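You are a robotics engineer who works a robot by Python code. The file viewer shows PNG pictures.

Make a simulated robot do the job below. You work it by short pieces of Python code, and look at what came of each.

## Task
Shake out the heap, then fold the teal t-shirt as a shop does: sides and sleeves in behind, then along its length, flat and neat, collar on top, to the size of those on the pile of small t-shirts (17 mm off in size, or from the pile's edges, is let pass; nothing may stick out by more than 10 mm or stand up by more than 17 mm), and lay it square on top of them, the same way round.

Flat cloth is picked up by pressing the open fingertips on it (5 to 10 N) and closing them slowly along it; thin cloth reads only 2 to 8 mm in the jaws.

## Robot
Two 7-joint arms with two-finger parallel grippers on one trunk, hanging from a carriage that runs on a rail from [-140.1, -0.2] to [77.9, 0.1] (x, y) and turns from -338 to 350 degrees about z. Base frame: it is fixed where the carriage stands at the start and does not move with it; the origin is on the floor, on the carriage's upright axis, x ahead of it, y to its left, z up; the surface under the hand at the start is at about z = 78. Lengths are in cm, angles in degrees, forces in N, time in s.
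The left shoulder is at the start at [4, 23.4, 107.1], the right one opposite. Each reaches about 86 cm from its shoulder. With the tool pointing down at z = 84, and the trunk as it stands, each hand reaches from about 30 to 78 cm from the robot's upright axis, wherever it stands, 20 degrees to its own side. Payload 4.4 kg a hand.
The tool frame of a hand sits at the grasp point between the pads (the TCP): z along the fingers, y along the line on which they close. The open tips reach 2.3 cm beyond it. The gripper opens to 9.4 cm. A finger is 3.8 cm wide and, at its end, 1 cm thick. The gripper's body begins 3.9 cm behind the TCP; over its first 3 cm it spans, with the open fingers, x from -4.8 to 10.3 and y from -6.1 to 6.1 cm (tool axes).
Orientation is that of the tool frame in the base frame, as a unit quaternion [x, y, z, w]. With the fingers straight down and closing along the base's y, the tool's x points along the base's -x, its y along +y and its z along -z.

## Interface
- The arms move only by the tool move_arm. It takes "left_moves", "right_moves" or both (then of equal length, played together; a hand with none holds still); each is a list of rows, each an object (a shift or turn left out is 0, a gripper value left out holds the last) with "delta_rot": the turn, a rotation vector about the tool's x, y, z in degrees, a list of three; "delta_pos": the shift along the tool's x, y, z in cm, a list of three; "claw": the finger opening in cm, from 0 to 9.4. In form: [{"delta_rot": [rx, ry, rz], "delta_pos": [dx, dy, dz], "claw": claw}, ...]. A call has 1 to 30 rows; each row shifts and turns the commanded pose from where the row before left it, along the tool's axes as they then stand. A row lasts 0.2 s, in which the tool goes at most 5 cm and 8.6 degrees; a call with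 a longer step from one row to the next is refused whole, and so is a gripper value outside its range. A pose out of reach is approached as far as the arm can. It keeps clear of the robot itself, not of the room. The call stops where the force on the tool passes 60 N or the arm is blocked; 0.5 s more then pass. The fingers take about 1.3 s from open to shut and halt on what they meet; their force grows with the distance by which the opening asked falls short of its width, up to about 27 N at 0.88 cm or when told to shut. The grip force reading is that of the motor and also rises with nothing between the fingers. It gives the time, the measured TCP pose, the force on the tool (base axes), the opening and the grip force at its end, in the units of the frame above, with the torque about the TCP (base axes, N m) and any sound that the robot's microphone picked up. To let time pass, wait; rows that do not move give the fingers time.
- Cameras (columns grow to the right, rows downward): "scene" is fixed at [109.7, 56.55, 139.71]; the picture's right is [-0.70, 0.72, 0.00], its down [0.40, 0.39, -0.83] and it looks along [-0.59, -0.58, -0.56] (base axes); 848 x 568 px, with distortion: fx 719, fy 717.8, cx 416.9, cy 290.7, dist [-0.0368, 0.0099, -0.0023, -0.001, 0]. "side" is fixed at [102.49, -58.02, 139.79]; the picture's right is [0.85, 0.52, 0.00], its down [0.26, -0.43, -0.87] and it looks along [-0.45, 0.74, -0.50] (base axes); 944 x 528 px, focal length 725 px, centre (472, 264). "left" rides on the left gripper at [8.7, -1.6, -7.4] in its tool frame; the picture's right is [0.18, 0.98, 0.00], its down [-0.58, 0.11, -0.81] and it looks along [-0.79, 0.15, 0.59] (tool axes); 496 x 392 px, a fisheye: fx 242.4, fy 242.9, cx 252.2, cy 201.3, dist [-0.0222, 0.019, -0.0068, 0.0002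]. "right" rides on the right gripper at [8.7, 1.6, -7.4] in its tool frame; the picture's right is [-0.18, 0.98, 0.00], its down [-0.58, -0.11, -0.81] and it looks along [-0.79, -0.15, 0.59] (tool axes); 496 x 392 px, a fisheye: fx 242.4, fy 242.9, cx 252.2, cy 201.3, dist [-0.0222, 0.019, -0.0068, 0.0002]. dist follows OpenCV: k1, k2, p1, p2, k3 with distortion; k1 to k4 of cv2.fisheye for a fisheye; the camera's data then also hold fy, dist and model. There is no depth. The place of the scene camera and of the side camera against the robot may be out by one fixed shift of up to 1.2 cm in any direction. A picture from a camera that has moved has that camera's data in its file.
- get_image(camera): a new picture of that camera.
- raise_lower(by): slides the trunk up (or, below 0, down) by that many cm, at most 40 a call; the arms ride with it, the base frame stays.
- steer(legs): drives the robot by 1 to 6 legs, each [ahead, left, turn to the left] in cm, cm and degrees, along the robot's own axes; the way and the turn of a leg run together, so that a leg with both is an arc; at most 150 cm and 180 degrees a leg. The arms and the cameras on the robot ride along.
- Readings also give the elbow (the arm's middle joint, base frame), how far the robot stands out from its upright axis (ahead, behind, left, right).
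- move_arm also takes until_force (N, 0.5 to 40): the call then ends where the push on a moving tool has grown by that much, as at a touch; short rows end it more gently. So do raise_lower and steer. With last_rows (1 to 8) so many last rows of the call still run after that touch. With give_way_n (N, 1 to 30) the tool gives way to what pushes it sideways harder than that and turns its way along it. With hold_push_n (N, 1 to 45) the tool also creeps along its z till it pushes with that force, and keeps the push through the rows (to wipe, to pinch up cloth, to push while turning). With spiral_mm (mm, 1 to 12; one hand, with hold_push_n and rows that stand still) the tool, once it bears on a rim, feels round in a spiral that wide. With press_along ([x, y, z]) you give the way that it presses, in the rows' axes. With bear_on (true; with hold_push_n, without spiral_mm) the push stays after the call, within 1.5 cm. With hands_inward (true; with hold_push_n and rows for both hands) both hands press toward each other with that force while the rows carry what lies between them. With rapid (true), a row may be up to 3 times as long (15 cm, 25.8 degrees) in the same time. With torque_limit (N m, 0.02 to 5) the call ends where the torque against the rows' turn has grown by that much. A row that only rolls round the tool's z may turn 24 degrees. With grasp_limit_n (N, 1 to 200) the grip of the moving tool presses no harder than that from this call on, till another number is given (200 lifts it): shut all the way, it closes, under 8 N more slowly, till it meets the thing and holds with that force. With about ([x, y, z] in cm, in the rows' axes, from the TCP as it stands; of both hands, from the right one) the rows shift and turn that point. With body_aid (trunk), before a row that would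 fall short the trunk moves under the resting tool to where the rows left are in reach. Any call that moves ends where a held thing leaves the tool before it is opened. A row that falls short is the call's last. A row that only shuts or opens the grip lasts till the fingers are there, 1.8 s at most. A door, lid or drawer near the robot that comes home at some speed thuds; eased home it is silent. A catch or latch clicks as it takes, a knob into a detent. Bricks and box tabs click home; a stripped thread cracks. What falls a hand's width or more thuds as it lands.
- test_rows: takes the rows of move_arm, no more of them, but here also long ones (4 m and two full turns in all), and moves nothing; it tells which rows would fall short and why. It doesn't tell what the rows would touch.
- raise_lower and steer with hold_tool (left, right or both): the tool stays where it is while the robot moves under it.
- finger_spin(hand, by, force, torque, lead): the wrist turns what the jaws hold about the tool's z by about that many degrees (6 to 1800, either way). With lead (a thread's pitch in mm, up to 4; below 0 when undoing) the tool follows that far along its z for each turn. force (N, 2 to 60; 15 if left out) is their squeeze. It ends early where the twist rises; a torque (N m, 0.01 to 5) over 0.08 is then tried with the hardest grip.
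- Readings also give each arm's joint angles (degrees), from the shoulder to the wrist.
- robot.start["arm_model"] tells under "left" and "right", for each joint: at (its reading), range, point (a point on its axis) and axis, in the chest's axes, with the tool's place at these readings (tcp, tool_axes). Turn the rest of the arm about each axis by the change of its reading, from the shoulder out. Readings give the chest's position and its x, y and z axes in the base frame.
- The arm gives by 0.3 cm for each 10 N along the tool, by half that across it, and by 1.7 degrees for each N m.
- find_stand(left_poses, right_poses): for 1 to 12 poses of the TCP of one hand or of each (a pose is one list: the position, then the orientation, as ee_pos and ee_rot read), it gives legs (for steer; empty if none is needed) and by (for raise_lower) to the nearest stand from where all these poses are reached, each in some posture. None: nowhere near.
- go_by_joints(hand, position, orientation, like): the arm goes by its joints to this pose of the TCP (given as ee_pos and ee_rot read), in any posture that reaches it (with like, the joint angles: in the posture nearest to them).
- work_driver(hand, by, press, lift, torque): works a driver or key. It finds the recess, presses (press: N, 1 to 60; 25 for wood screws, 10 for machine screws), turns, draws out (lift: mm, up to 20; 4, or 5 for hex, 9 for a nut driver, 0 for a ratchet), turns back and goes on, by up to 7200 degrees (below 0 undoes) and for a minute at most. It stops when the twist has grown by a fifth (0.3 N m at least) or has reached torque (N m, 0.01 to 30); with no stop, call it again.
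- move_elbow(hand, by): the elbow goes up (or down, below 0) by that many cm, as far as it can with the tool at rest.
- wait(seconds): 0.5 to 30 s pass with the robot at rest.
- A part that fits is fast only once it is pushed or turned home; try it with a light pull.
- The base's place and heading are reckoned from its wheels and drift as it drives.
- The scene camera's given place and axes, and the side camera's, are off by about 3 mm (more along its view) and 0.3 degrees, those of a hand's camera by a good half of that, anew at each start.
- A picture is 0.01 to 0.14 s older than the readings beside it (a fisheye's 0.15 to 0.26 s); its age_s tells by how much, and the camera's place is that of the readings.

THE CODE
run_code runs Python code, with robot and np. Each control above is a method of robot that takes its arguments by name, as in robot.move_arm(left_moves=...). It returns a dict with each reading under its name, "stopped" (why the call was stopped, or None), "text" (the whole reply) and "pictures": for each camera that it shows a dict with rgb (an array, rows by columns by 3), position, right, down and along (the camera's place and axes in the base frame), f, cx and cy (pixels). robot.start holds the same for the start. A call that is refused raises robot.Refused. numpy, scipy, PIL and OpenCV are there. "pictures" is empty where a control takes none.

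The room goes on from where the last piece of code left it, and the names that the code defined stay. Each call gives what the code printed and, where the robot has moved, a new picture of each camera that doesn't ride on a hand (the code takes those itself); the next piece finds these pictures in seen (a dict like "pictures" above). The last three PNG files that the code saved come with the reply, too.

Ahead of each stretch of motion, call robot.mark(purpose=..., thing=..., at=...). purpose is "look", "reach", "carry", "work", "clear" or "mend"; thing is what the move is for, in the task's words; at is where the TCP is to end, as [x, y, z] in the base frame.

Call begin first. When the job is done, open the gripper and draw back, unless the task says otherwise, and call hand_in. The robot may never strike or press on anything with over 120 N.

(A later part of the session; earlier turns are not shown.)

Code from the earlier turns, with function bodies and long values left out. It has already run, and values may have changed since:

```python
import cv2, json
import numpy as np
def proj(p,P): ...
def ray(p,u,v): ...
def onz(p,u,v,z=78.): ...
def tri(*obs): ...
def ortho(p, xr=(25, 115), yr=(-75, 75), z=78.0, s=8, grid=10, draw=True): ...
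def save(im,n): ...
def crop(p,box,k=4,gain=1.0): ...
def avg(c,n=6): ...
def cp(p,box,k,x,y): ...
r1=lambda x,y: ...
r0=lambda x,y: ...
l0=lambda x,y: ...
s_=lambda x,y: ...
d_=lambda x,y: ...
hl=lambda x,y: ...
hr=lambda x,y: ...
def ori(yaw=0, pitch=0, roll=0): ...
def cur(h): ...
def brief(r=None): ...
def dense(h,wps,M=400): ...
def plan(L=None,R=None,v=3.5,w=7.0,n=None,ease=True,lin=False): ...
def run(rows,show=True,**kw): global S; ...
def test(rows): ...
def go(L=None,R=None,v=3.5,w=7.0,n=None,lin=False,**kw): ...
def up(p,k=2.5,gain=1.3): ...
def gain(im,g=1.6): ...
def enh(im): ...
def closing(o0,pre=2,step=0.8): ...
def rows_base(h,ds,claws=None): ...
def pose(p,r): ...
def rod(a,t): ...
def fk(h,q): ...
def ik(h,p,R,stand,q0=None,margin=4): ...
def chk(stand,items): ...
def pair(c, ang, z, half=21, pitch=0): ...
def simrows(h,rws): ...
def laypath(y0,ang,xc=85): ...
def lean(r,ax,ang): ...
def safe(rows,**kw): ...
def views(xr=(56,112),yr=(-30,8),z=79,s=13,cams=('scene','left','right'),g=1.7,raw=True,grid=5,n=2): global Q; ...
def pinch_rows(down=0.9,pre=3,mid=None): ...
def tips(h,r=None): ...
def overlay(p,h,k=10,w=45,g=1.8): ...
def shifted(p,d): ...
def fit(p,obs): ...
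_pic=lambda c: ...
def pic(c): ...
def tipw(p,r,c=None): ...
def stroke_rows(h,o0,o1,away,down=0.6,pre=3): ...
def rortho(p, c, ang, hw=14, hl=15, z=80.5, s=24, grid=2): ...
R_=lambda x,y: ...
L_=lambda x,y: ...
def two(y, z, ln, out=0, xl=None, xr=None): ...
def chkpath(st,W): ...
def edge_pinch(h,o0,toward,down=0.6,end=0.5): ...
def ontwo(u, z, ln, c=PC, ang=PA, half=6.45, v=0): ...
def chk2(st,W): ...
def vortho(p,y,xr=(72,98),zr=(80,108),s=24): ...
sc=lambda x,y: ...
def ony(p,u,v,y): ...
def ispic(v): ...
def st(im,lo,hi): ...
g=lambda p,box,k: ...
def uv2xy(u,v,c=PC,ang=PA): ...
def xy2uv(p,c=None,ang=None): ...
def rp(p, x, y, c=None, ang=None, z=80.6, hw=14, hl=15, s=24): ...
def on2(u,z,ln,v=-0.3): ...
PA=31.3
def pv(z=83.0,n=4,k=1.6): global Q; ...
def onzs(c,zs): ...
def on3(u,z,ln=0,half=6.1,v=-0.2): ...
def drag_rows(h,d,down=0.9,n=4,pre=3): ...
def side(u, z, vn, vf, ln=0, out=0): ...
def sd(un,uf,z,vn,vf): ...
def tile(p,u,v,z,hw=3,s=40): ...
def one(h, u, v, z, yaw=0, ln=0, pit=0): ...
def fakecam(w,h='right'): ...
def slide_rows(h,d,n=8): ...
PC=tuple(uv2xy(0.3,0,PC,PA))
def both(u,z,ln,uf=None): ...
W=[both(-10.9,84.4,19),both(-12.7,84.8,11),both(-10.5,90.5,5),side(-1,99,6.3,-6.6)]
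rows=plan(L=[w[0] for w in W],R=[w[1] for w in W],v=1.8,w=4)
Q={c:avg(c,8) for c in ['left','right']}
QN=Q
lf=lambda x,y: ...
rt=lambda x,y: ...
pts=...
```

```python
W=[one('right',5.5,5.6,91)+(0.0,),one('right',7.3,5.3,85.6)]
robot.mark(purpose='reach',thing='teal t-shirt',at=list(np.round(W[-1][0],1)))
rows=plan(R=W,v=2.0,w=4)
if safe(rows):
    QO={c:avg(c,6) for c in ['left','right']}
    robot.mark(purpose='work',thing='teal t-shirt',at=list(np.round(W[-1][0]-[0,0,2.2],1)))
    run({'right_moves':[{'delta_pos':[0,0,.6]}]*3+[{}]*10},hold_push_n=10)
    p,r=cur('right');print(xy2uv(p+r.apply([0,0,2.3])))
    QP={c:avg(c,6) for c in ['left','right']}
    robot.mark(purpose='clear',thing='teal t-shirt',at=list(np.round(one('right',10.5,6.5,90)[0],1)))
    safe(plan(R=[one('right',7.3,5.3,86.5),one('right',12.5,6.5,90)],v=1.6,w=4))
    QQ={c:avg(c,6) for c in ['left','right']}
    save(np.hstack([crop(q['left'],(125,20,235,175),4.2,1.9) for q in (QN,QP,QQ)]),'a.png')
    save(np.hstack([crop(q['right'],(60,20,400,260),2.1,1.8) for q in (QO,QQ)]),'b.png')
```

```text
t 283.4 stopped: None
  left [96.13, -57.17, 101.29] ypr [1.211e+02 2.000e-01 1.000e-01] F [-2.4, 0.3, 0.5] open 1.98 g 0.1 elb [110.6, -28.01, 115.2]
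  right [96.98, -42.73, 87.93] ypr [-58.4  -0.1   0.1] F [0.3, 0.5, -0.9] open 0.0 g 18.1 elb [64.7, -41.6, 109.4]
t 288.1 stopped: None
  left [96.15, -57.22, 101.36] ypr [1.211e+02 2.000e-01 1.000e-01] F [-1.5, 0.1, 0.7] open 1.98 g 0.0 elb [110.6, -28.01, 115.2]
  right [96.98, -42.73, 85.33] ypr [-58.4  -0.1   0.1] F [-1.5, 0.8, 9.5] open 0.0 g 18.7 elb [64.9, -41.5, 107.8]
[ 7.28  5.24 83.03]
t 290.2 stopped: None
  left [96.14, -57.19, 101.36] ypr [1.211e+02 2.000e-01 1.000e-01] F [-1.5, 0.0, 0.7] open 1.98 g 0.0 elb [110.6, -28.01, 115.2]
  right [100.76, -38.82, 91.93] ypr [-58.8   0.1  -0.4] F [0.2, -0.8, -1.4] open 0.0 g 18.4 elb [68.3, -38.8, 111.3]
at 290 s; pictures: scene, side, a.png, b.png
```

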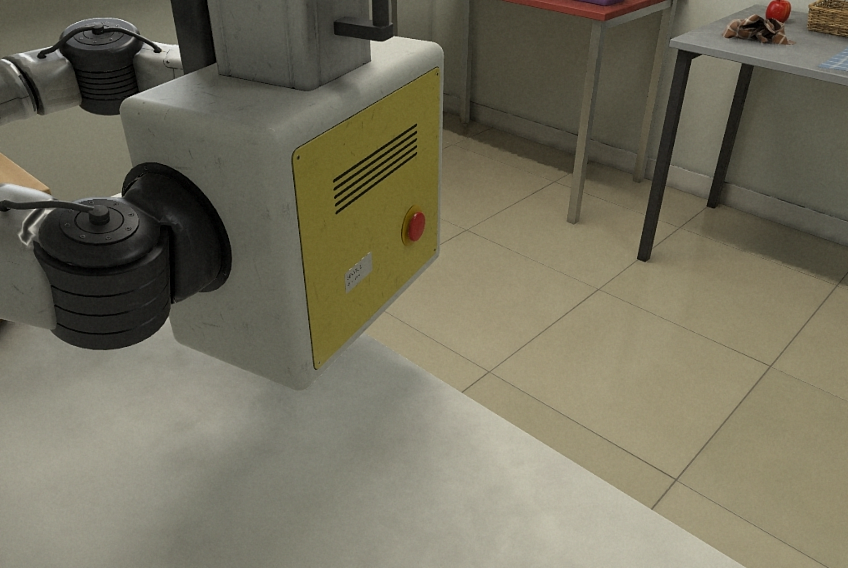

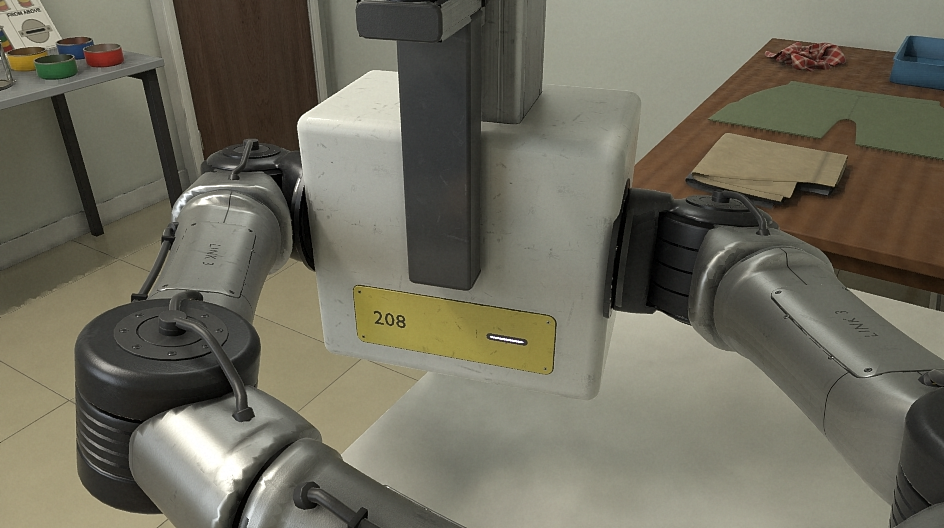

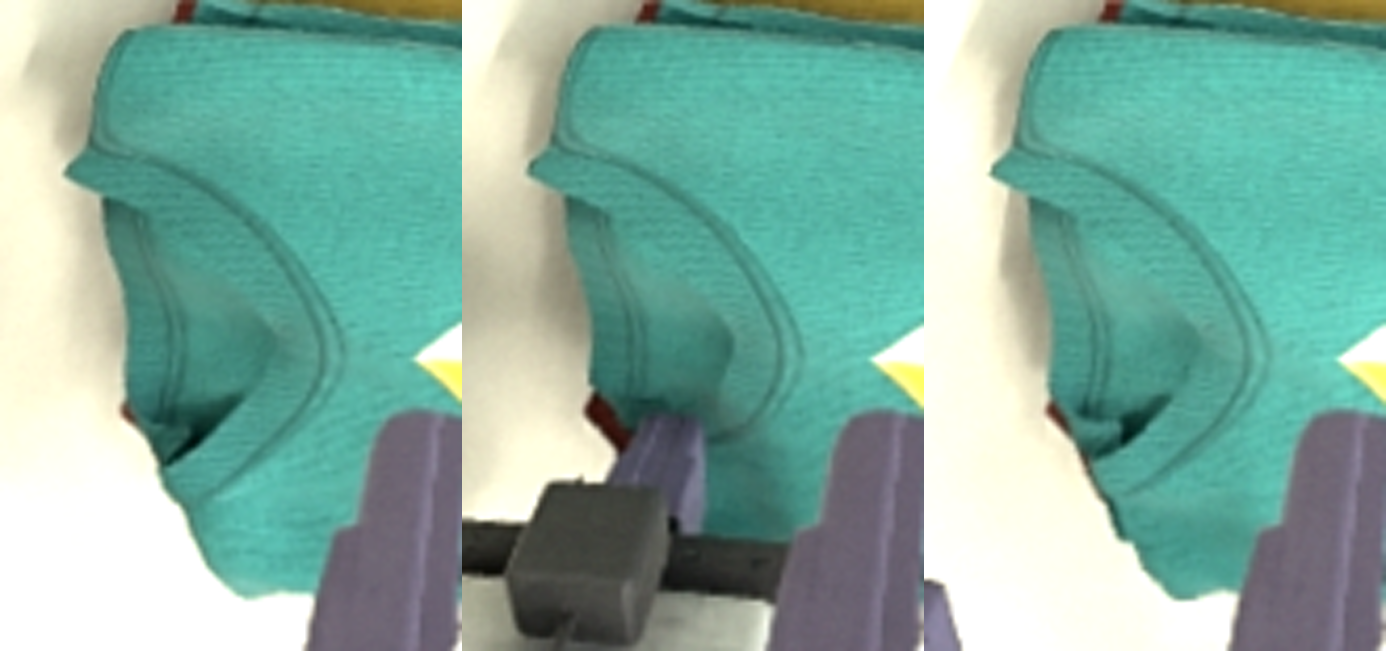

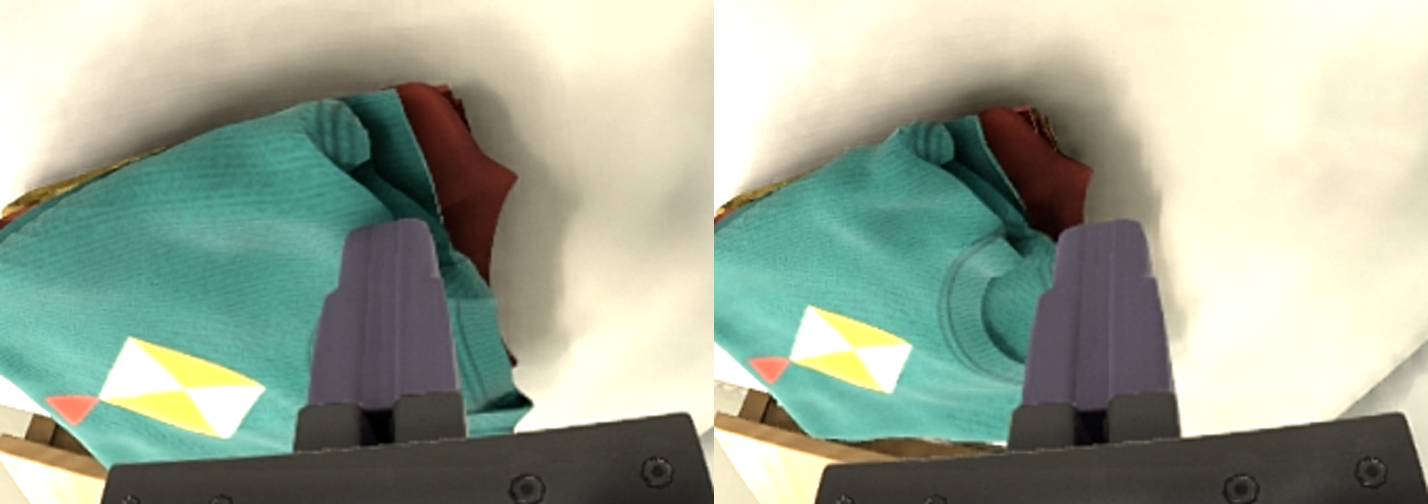

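```python
QQ={c:avg(c,10) for c in ['left','right']}
def gam(p,box,k,gm=0.6,hi=170):
    im=p['rgb'][box[1]:box[3],box[0]:box[2]].astype(float)
    im=(np.clip(im/hi,0,1)**gm*255)
    im=cv2.resize(im,None,fx=k,fy=k,interpolation=cv2.INTER_CUBIC)
    bl=cv2.GaussianBlur(im,(0,0),k*2.5);return np.clip(im+0.9*(im-bl),0,255).astype(np.uint8)
save(gam(QQ['right'],(125,62,255,200),8),'a.png')
save(gam(QO['right'],(180,52,320,215),7),'b.png')
save(gam(QQ['left'],(145,100,215,170),13),'c.png')
print([xy2uv(q['right']['position']) for q in (QO,QQ)])
```

```text
[array([ 8.88, 13.92, 95.43]), array([14.29, 15.29, 99.39])]
at 290 s; pictures: a.png, b.png, c.png
```

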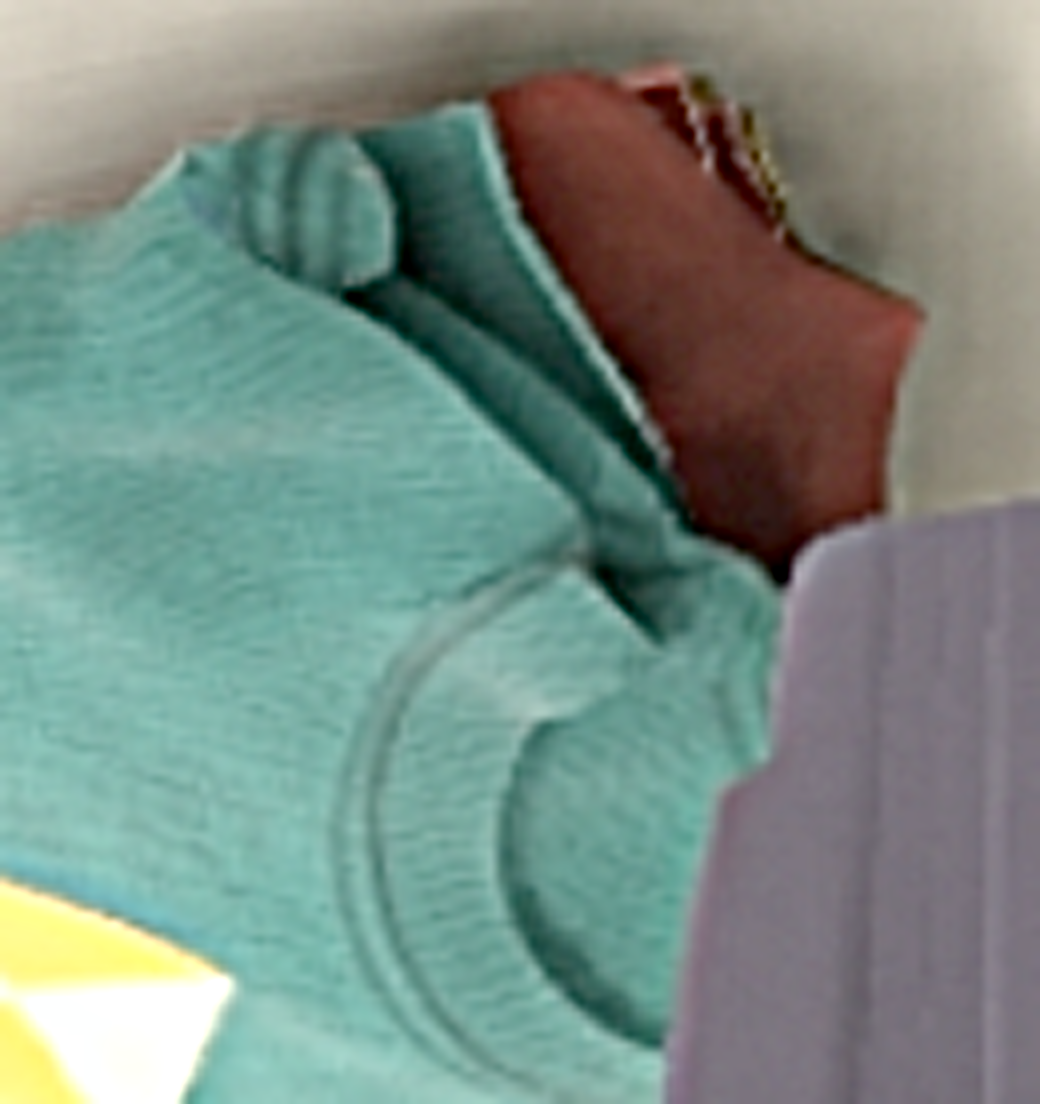

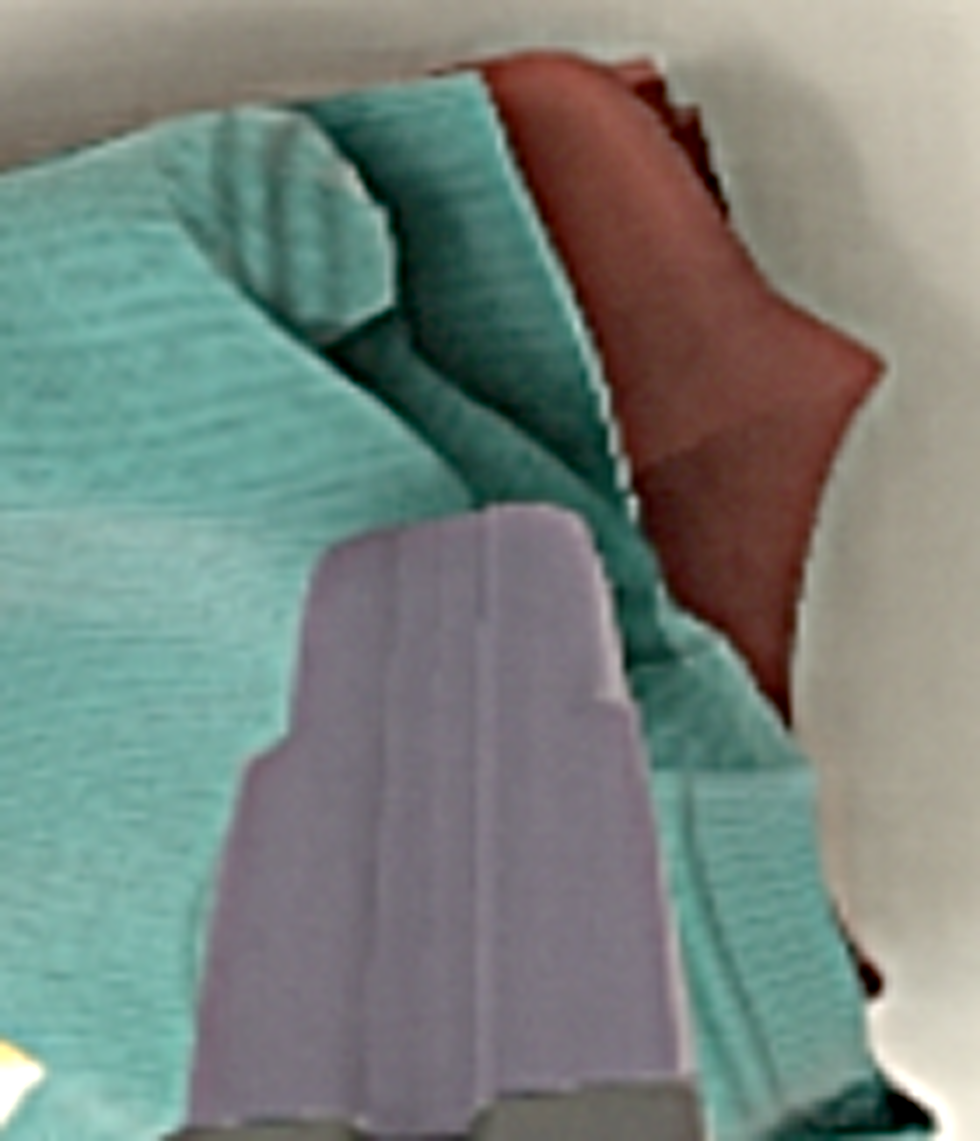

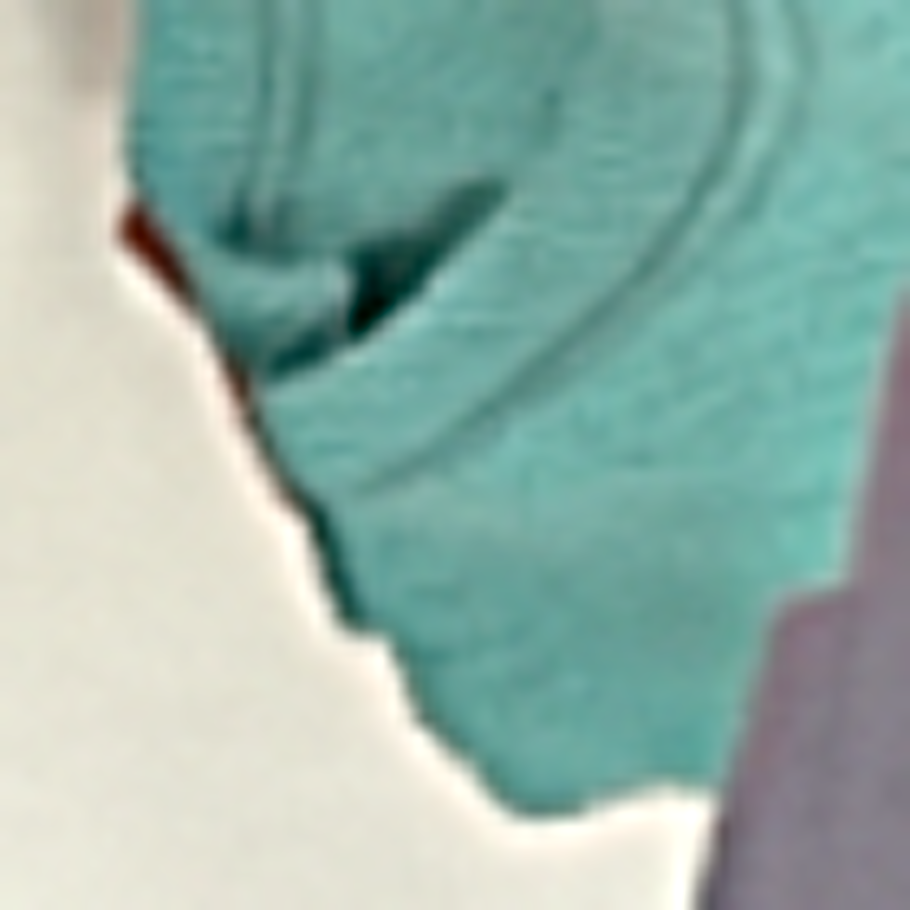

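```python
lf=lambda x,y:cp(QQ['left'],(145,100),13,x,y); rt=lambda x,y:cp(QQ['right'],(125,62),8,x,y); ro=lambda x,y:cp(QO['right'],(180,52),7,x,y)
pts={'F neck in':[lf(262,392),rt(660,642)],'F neck out':[lf(330,510),rt(585,545)],'corner':[lf(535,815),rt(187,150)],'apex':[lf(815,50),rt(337,840)],
'tab tip':[rt(392,270),ro(395,300)],'hem corner':[rt(480,103),ro(480,75)],'B neck':[rt(690,530),ro(672,612)],'red neck':[rt(922,318),ro(885,368)]}
for k,v in pts.items(): 
    t=tri(*v);print(k,xy2uv(t[0]).tolist(),t[1])
print('S',onzs(lf(348,262),(84,84.3,84.6,84.9)))
save(np.hstack([rortho(QQ['left'],uv2xy(6,3,PC,PA),PA,hw=8,hl=7,z=84.5,s=40,grid=1),rortho(QQ['right'],uv2xy(6,3,PC,PA),PA,hw=8,hl=7,z=84.5,s=40,grid=1)]),'a.png')
```

```text
F neck in [8.43, 3.99, 84.73] [0.01, 0.01]
F neck out [7.95, 5.37, 84.73] [0.17, 0.17]
corner [5.82, 10.18, 84.18] [0.01, 0.01]
apex [3.08, 0.63, 83.19] [0.28, 0.28]
tab tip [7.01, 8.14, 83.96] [0.16, 0.16]
hem corner [7.79, 9.04, 82.22] [0.01, 0.01]
B neck [8.67, 4.29, 83.5] [0.1, 0.1]
red neck [11.08, 4.75, 80.65] [0.02, 0.02]
S [[7.68, 2.86, 84.0], [7.59, 2.64, 84.3], [7.51, 2.42, 84.6], [7.43, 2.2, 84.9]]
at 290 s; pictures: a.png
```

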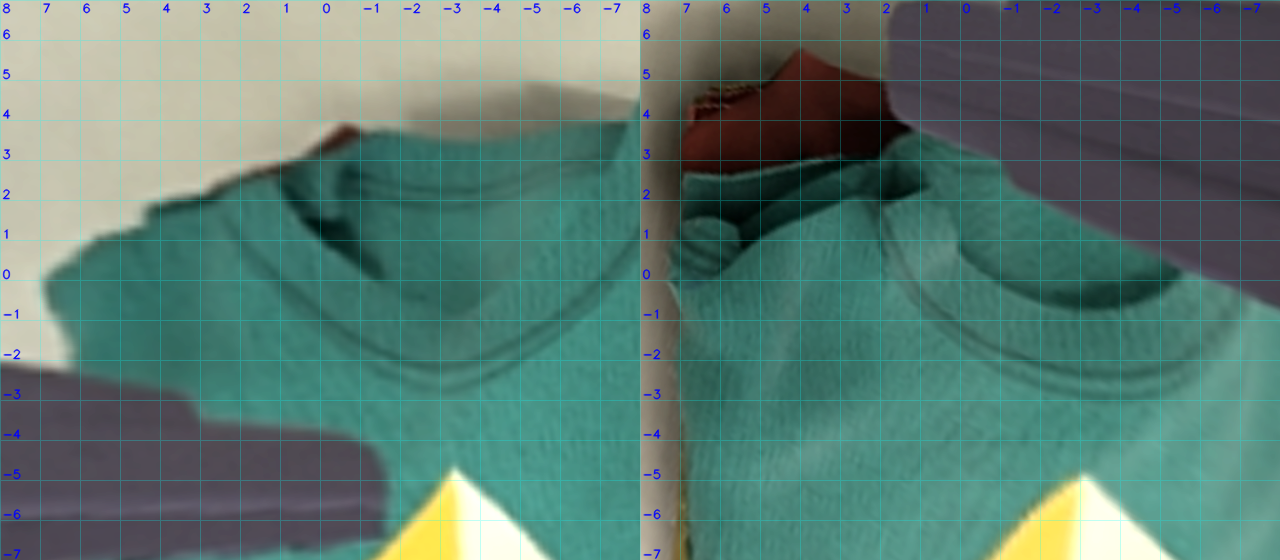

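```python
W=[one('right',10.8,9.2,88.5,-35)+(3.2,),one('right',8.4,10.4,85.6,-65)]
robot.mark(purpose='mend',thing='teal t-shirt',at=list(np.round(W[-1][0],1)))
rows=plan(R=W,v=1.8,w=7.5)
print(len(rows['right_moves']))
safe(rows)
QR={c:avg(c,8) for c in ['left','right']}
save(gam(QR['right'],(130,60,370,240),5.5),'a.png')
def zoomo(ps,u,v,z,hw=6,hl=5,s=56): return np.hstack([gain(rortho(p,uv2xy(u,v,PC,PA),PA,hw=hw,hl=hl,z=z,s=s,grid=1),1.3) for p in ps])
save(zoomo([QR['right'],QR['left']],7,7,84),'b.png')
print(xy2uv(QR['right']['position']))
```

```text
11
t 292.6 stopped: None
  left [96.15, -57.19, 101.35] ypr [1.211e+02 2.000e-01 1.000e-01] F [-1.2, -0.2, 1.1] open 1.98 g 0.0 elb [110.6, -28.01, 115.2]
  right [95.26, -37.77, 87.79] ypr [-123.8   -0.2    0.5] F [1.4, -0.8, 0.2] open 3.21 g 0.1 elb [63.6, -42.0, 111.7]
[16.93 12.58 95.33]
at 293 s; pictures: scene, side, a.png, b.png
```

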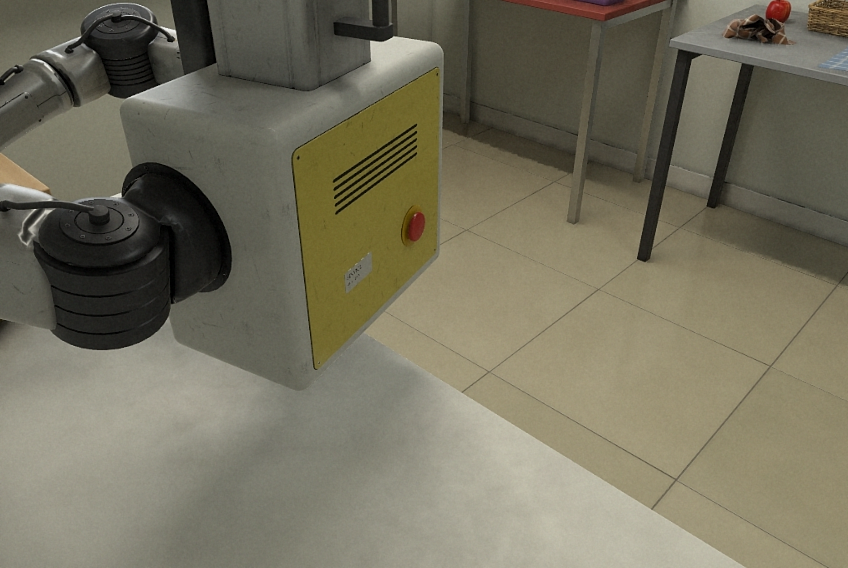

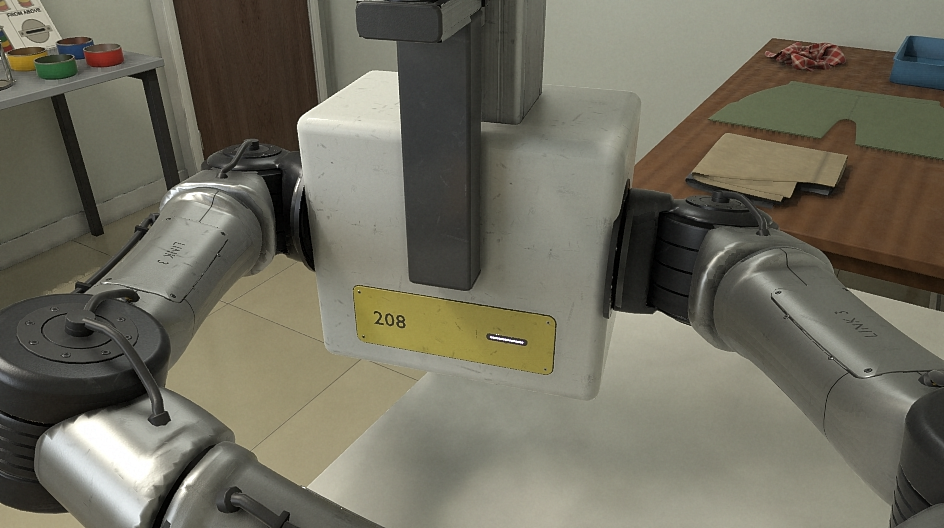

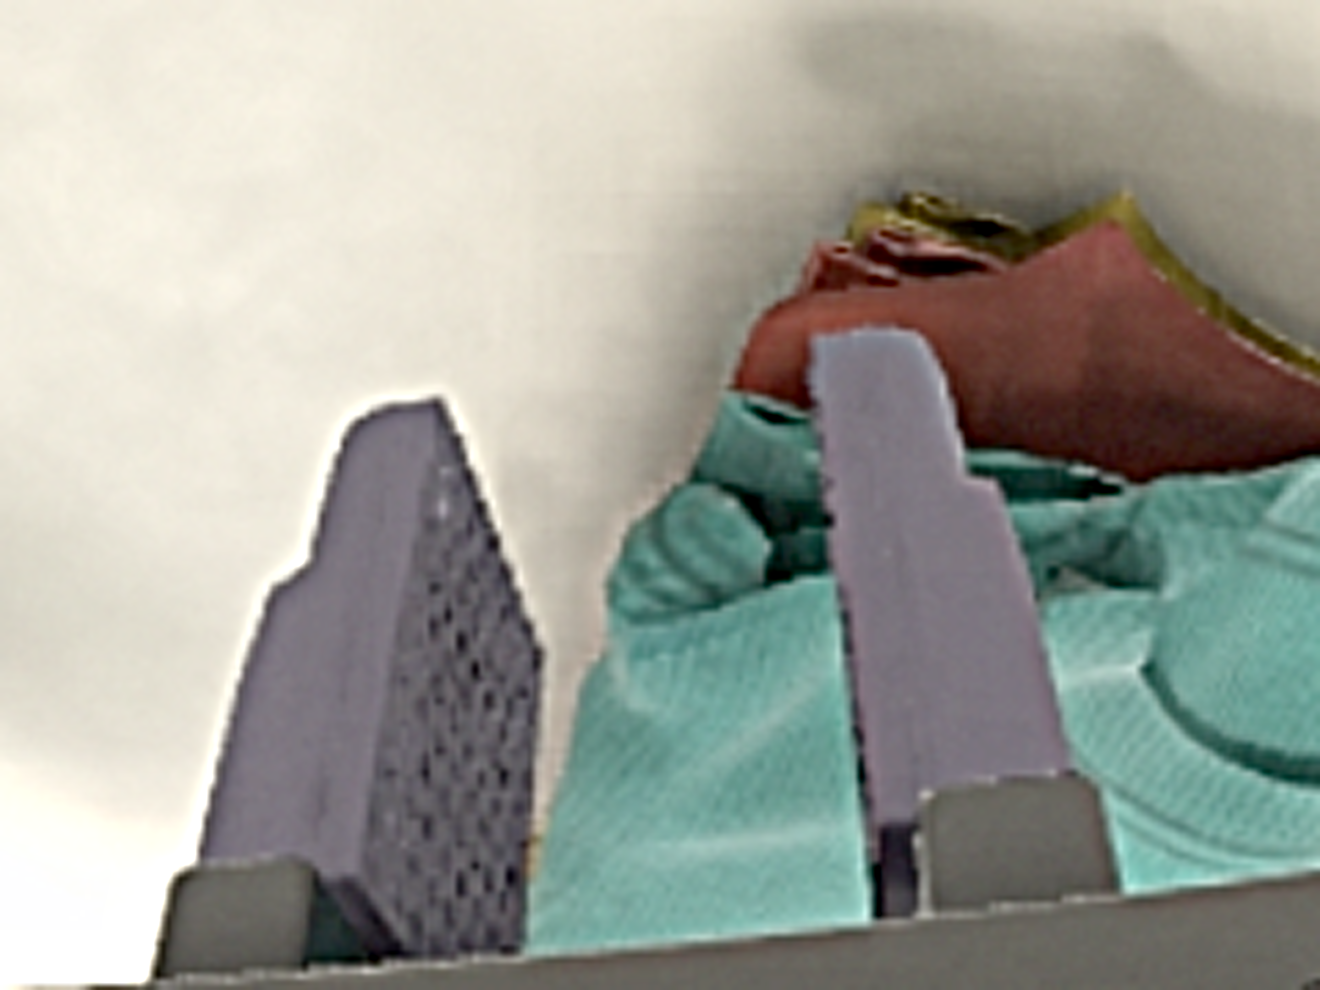

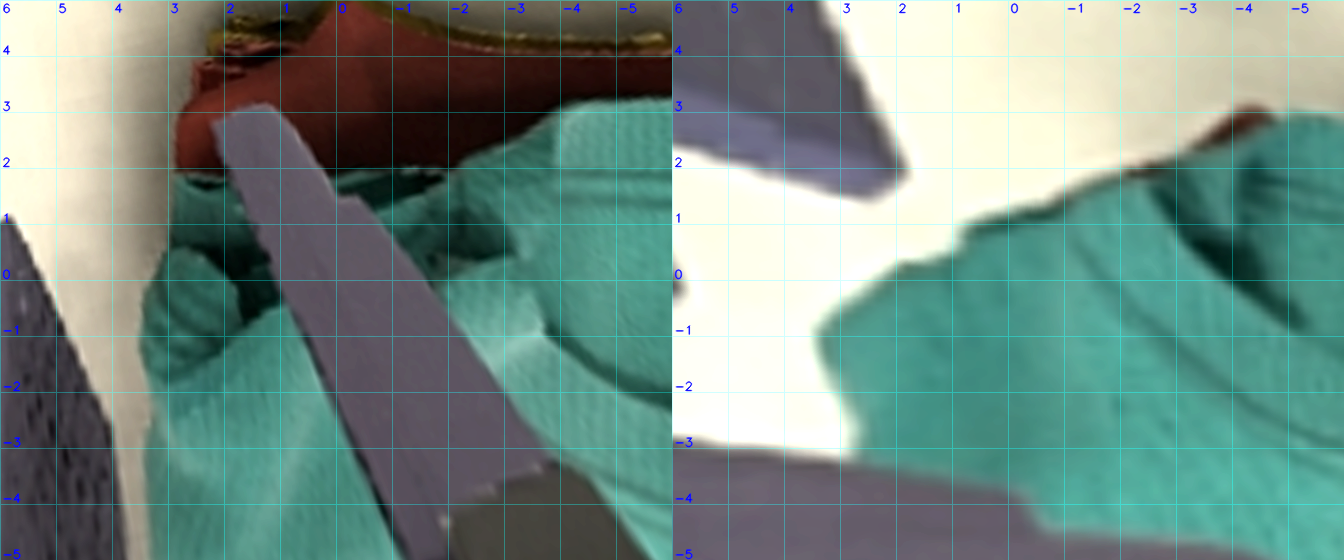

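```python
rr=lambda x,y:cp(QR['right'],(130,60),5.5,x,y)
pts={'tab inner':[rr(772,548),rt(394,272),ro(395,300)],'tab inner2':[rr(772,548),rt(394,272)],'tab front':[rr(697,483),rt(350,135)],'tab front o':[rr(697,483),ro(310,115)],'tab/F':[rr(762,585),rt(345,290)],'corner':[rr(612,632),rt(187,150),lf(535,815)],'hem corner':[rr(730,392),rt(480,103),ro(480,75)],'F neck in':[rr(1162,592),lf(262,392),rt(660,642)],'red neck':[rr(1117,222),rt(922,318),ro(885,368)]}
for k,v in pts.items(): 
    t=tri(*v);print(k,xy2uv(t[0]).tolist(),t[1])
p,r=cur('right')
for s in(-1,1):
    for x in(-1.9,1.9): 
        P=p+r.apply([x,s*1.6,2.3]);print(s,x,xy2uv(P),((proj(QR['right'],P[None])[0]-[130,60])*5.5).round())
```

```text
tab inner [7.24, 8.61, 84.6] [0.31, 0.14, 0.31]
tab inner2 [7.67, 8.95, 85.07] [0.15, 0.15]
tab front [6.98, 9.61, 83.35] [0.09, 0.09]
tab front o [6.56, 9.4, 82.89] [0.18, 0.18]
tab/F [7.23, 8.94, 85.18] [0.13, 0.13]
corner [5.74, 10.22, 84.36] [0.31, 0.15, 0.19]
hem corner [7.9, 9.32, 82.68] [0.2, 0.11, 0.13]
F neck in [8.34, 4.13, 84.75] [0.31, 0.16, 0.17]
red neck [11.05, 5.35, 81.53] [0.17, 0.21, 0.12]
-1 -1.9 [ 6.   11.01 85.47] [559. 653.]
-1 1.9 [ 9.45 12.61 85.48] [459. 384.]
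1 -1.9 [ 7.35  8.11 85.5 ] [848. 618.]
1 1.9 [10.79  9.71 85.51] [809. 329.]
at 293 s; pictures: none, as the robot has not moved
```

```python
nf=lambda n,f:(0.906*n-0.423*f,0.423*n+0.906*f)
W=[one('right',*nf(11.9,5.95),84.2,-65),one('right',*nf(11.45,6.0),82.95,-65)]
robot.mark(purpose='mend',thing='teal t-shirt',at=list(np.round(W[-1][0],1)))
run(plan(R=W,v=0.8,w=4),until_force=8)
QS={c:avg(c,6) for c in ['left','right']}
save(gam(QS['right'],(130,60,370,240),5.5),'a.png')
p,r=cur('right');print(xy2uv(p+r.apply([0,0,2.3])))
save(gam(QS['left'],(125,100,215,190),10),'b.png')
```

```text
t 294.3 stopped: None
  left [96.15, -57.19, 101.36] ypr [1.211e+02 2.000e-01 1.000e-01] F [-1.2, 0.0, 1.1] open 1.98 g 0.0 elb [110.6, -28.01, 115.2]
  right [94.79, -38.11, 85.3] ypr [-1.237e+02  1.000e-01 -1.000e-01] F [0.7, -0.5, 1.3] open 3.21 g 0.1 elb [63.6, -42.2, 110.2]
[ 7.8  10.33 83.  ]
at 294 s; pictures: scene, side, a.png, b.png
```

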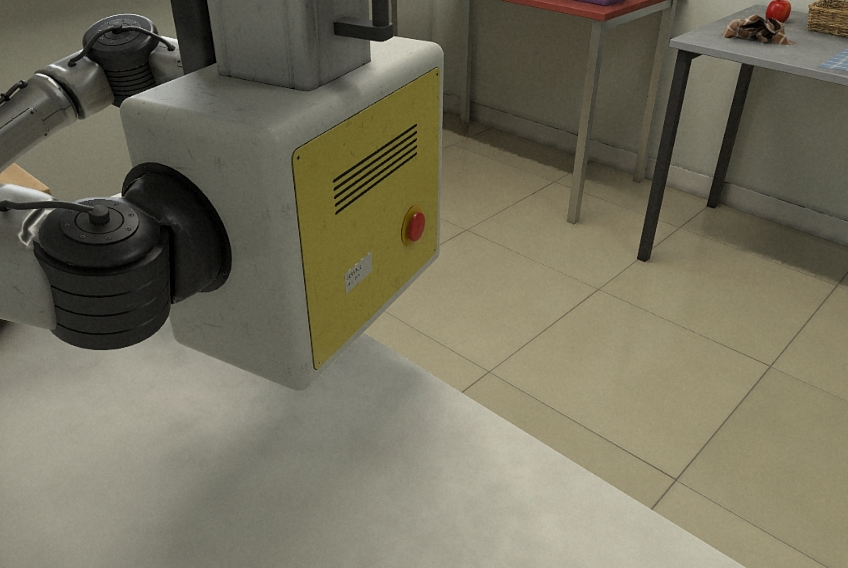

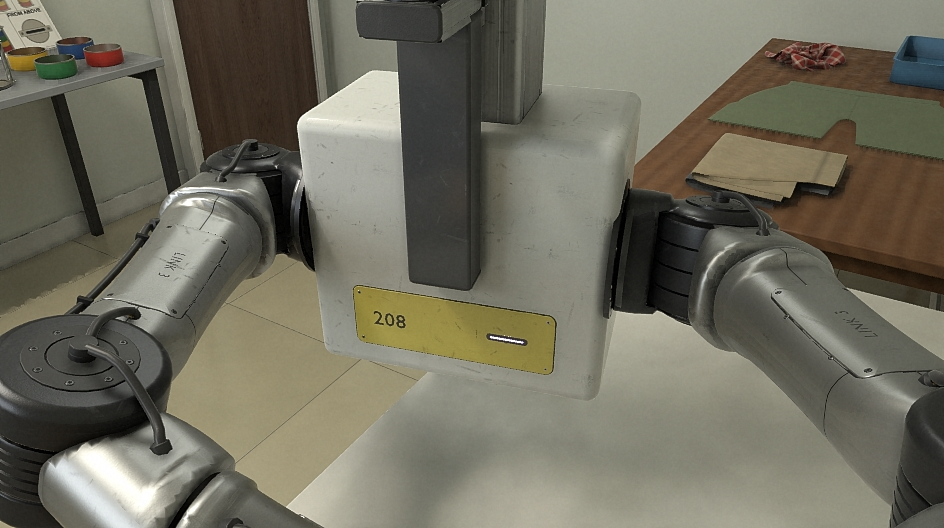

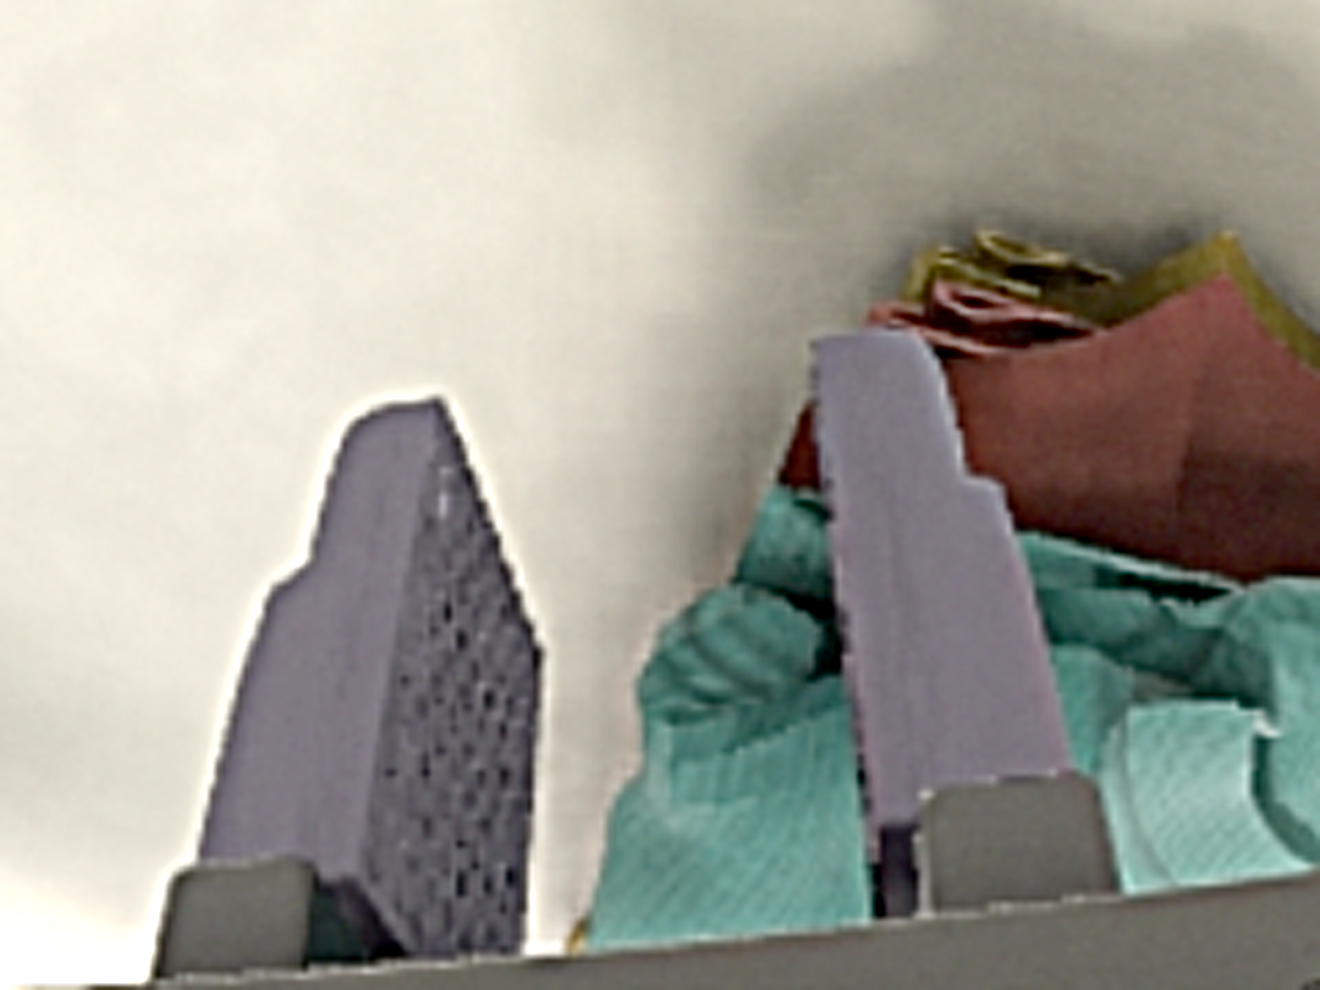

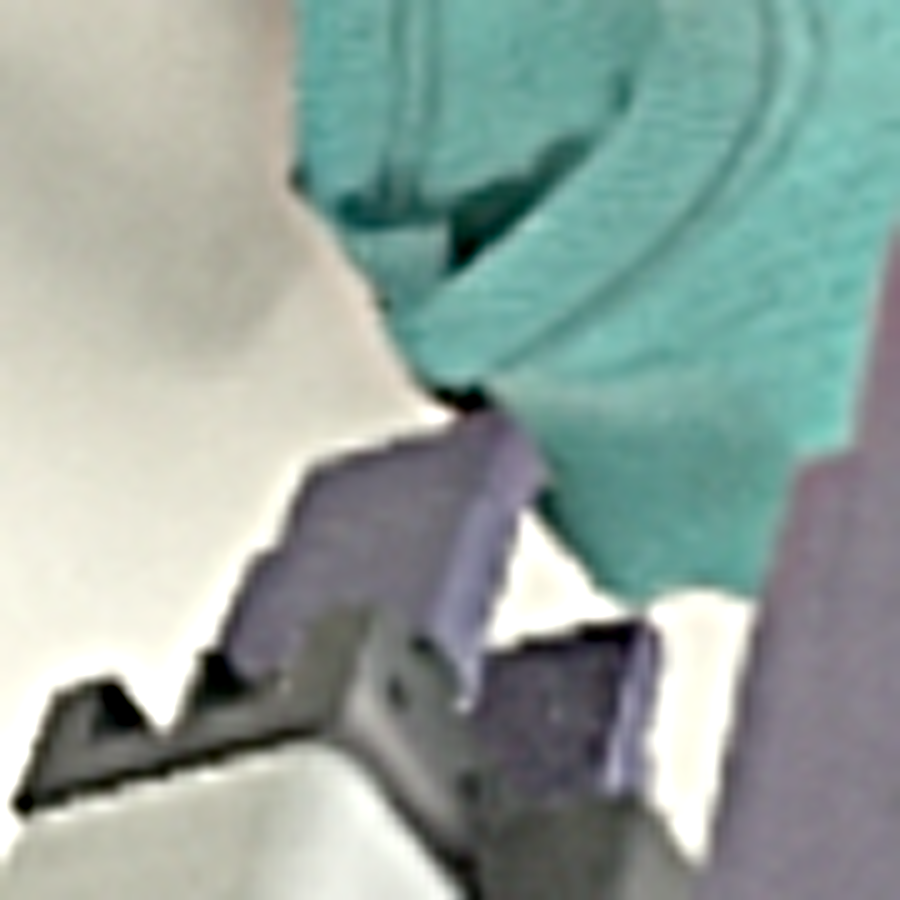

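```python
robot.mark(purpose='mend',thing='teal t-shirt',at=list(np.round(one('right',*nf(11.1,5.85),82.95,-65)[0],1)))
rows=plan(R=[one('right',*nf(11.1,5.85),82.95,-65)],n=2,ease=False)
rows['right_moves']+=[{'claw':0.0},{},{}]
run(rows)
QT={c:avg(c,6) for c in ['left','right']}
save(gam(QT['right'],(130,60,370,240),5.5),'a.png')
save(gam(QT['left'],(125,100,215,190),10),'b.png')
```

```text
t 296.2 stopped: None
  left [96.14, -57.2, 101.36] ypr [1.211e+02 2.000e-01 1.000e-01] F [-1.1, -0.2, 1.1] open 1.98 g 0.2 elb [110.6, -28.01, 115.2]
  right [94.81, -38.53, 85.25] ypr [-1.237e+02  1.000e-01 -1.000e-01] F [-0.1, -0.5, 0.1] open 0.27 g 27.2 elb [63.5, -42.2, 110.1]
at 296 s; pictures: scene, side, a.png, b.png
```

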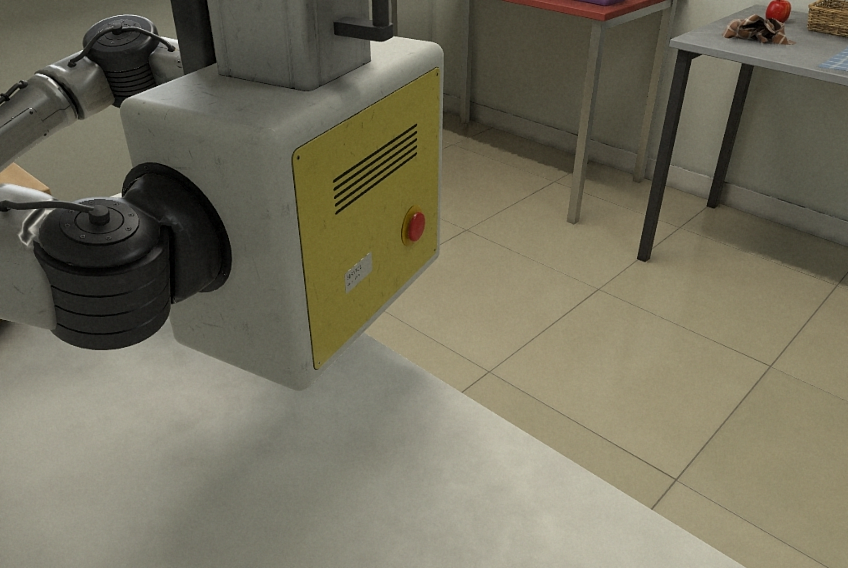

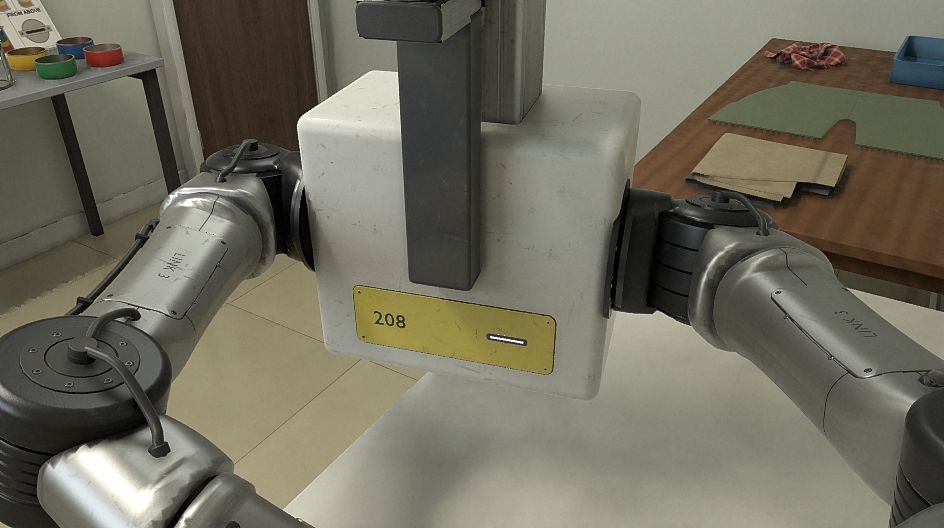

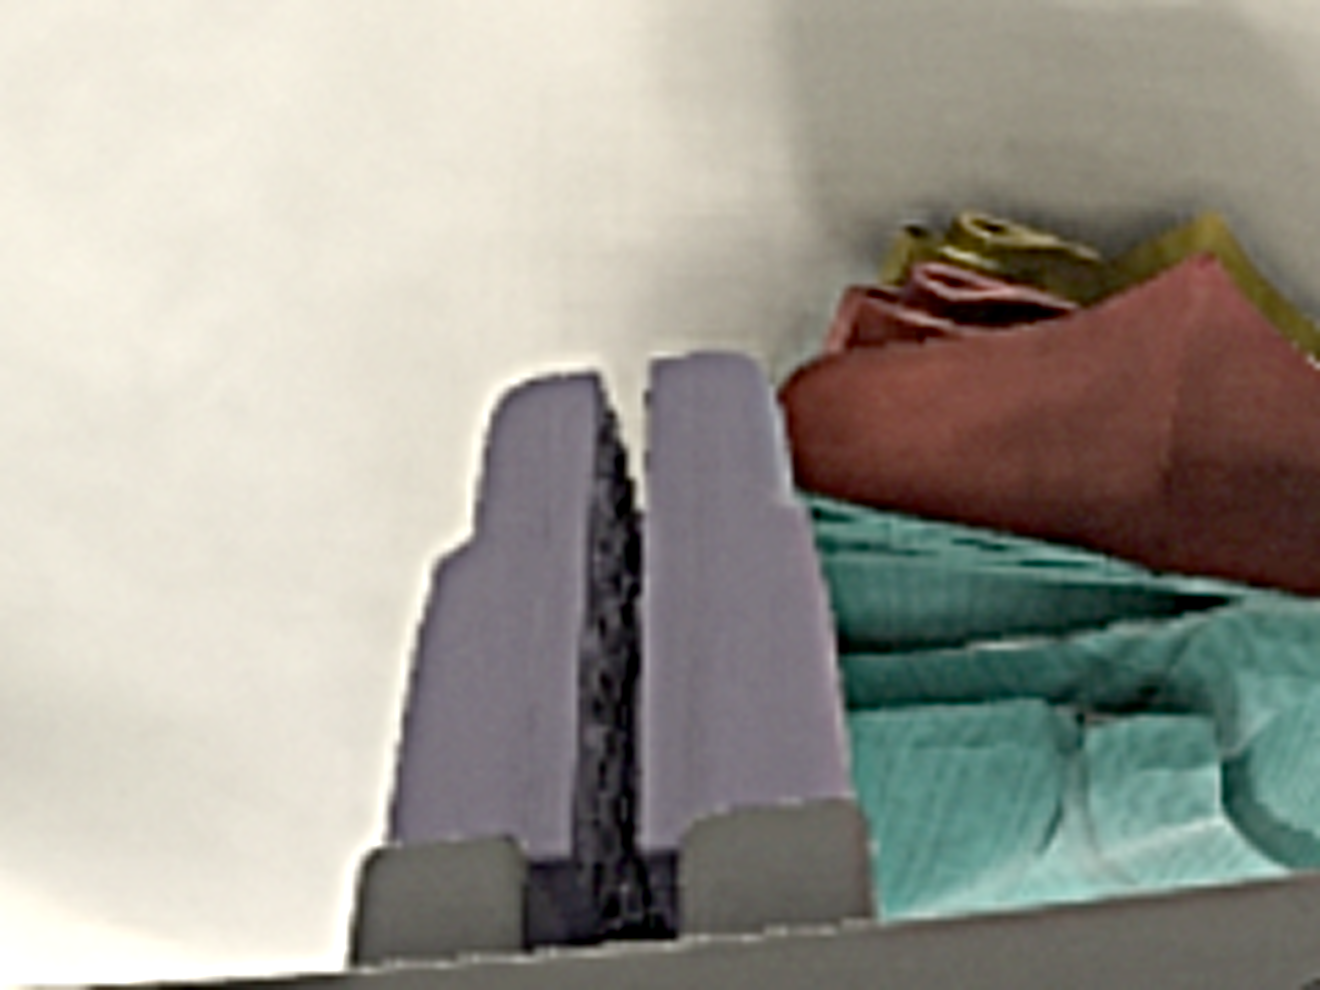

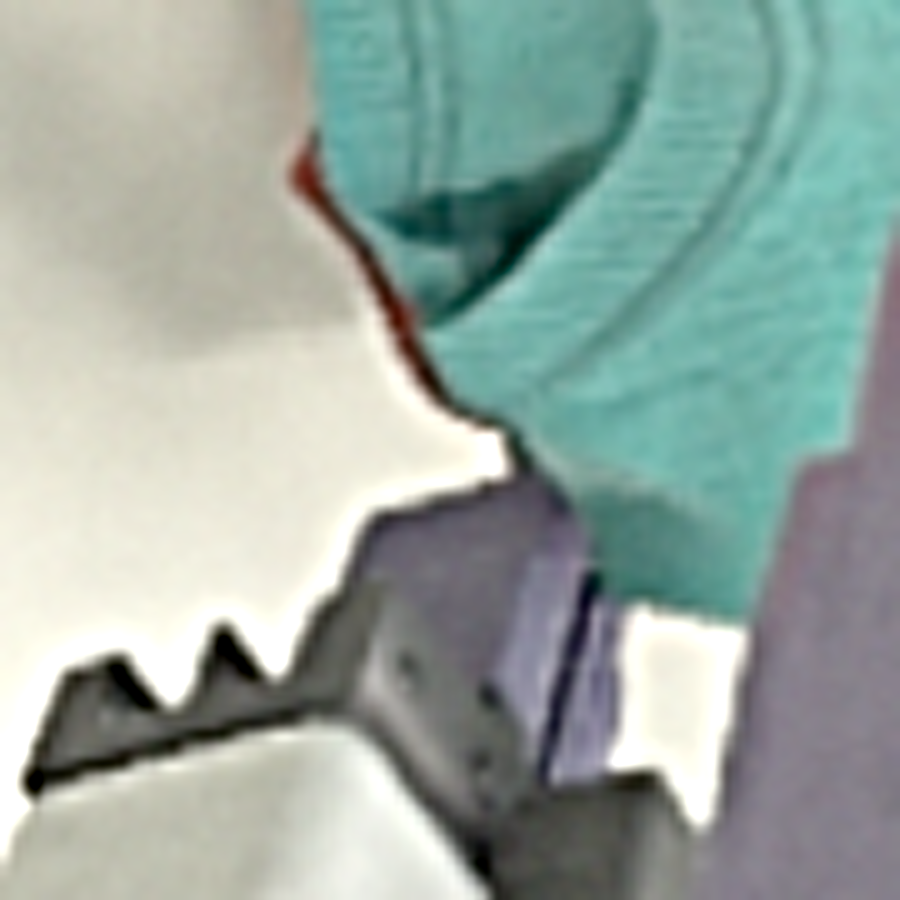

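```python
u0,v0=nf(11.1,5.85)
w=one('right',u0+2.2,v0+0.1,83.7,-65)
robot.mark(purpose='mend',thing='teal t-shirt',at=list(np.round(w[0],1)))
run(plan(R=[w],n=5))
QU={c:avg(c,6) for c in ['left','right']}
save(gam(QU['right'],(130,60,410,240),4.8),'a.png')
save(np.hstack([gam(q['left'],(115,15,255,195),5) for q in (QT,QU)]),'b.png')
```

```text
t 297.7 stopped: None
  left [96.13, -57.2, 101.35] ypr [1.211e+02 2.000e-01 1.000e-01] F [-1.1, -0.2, 1.1] open 1.98 g 0.0 elb [110.6, -28.01, 115.2]
  right [96.59, -37.22, 86.01] ypr [-1.237e+02  1.000e-01 -1.000e-01] F [0.5, -1.7, 0.2] open 0.27 g 27.0 elb [65.2, -41.2, 110.1]
at 298 s; pictures: scene, side, a.png, b.png
```

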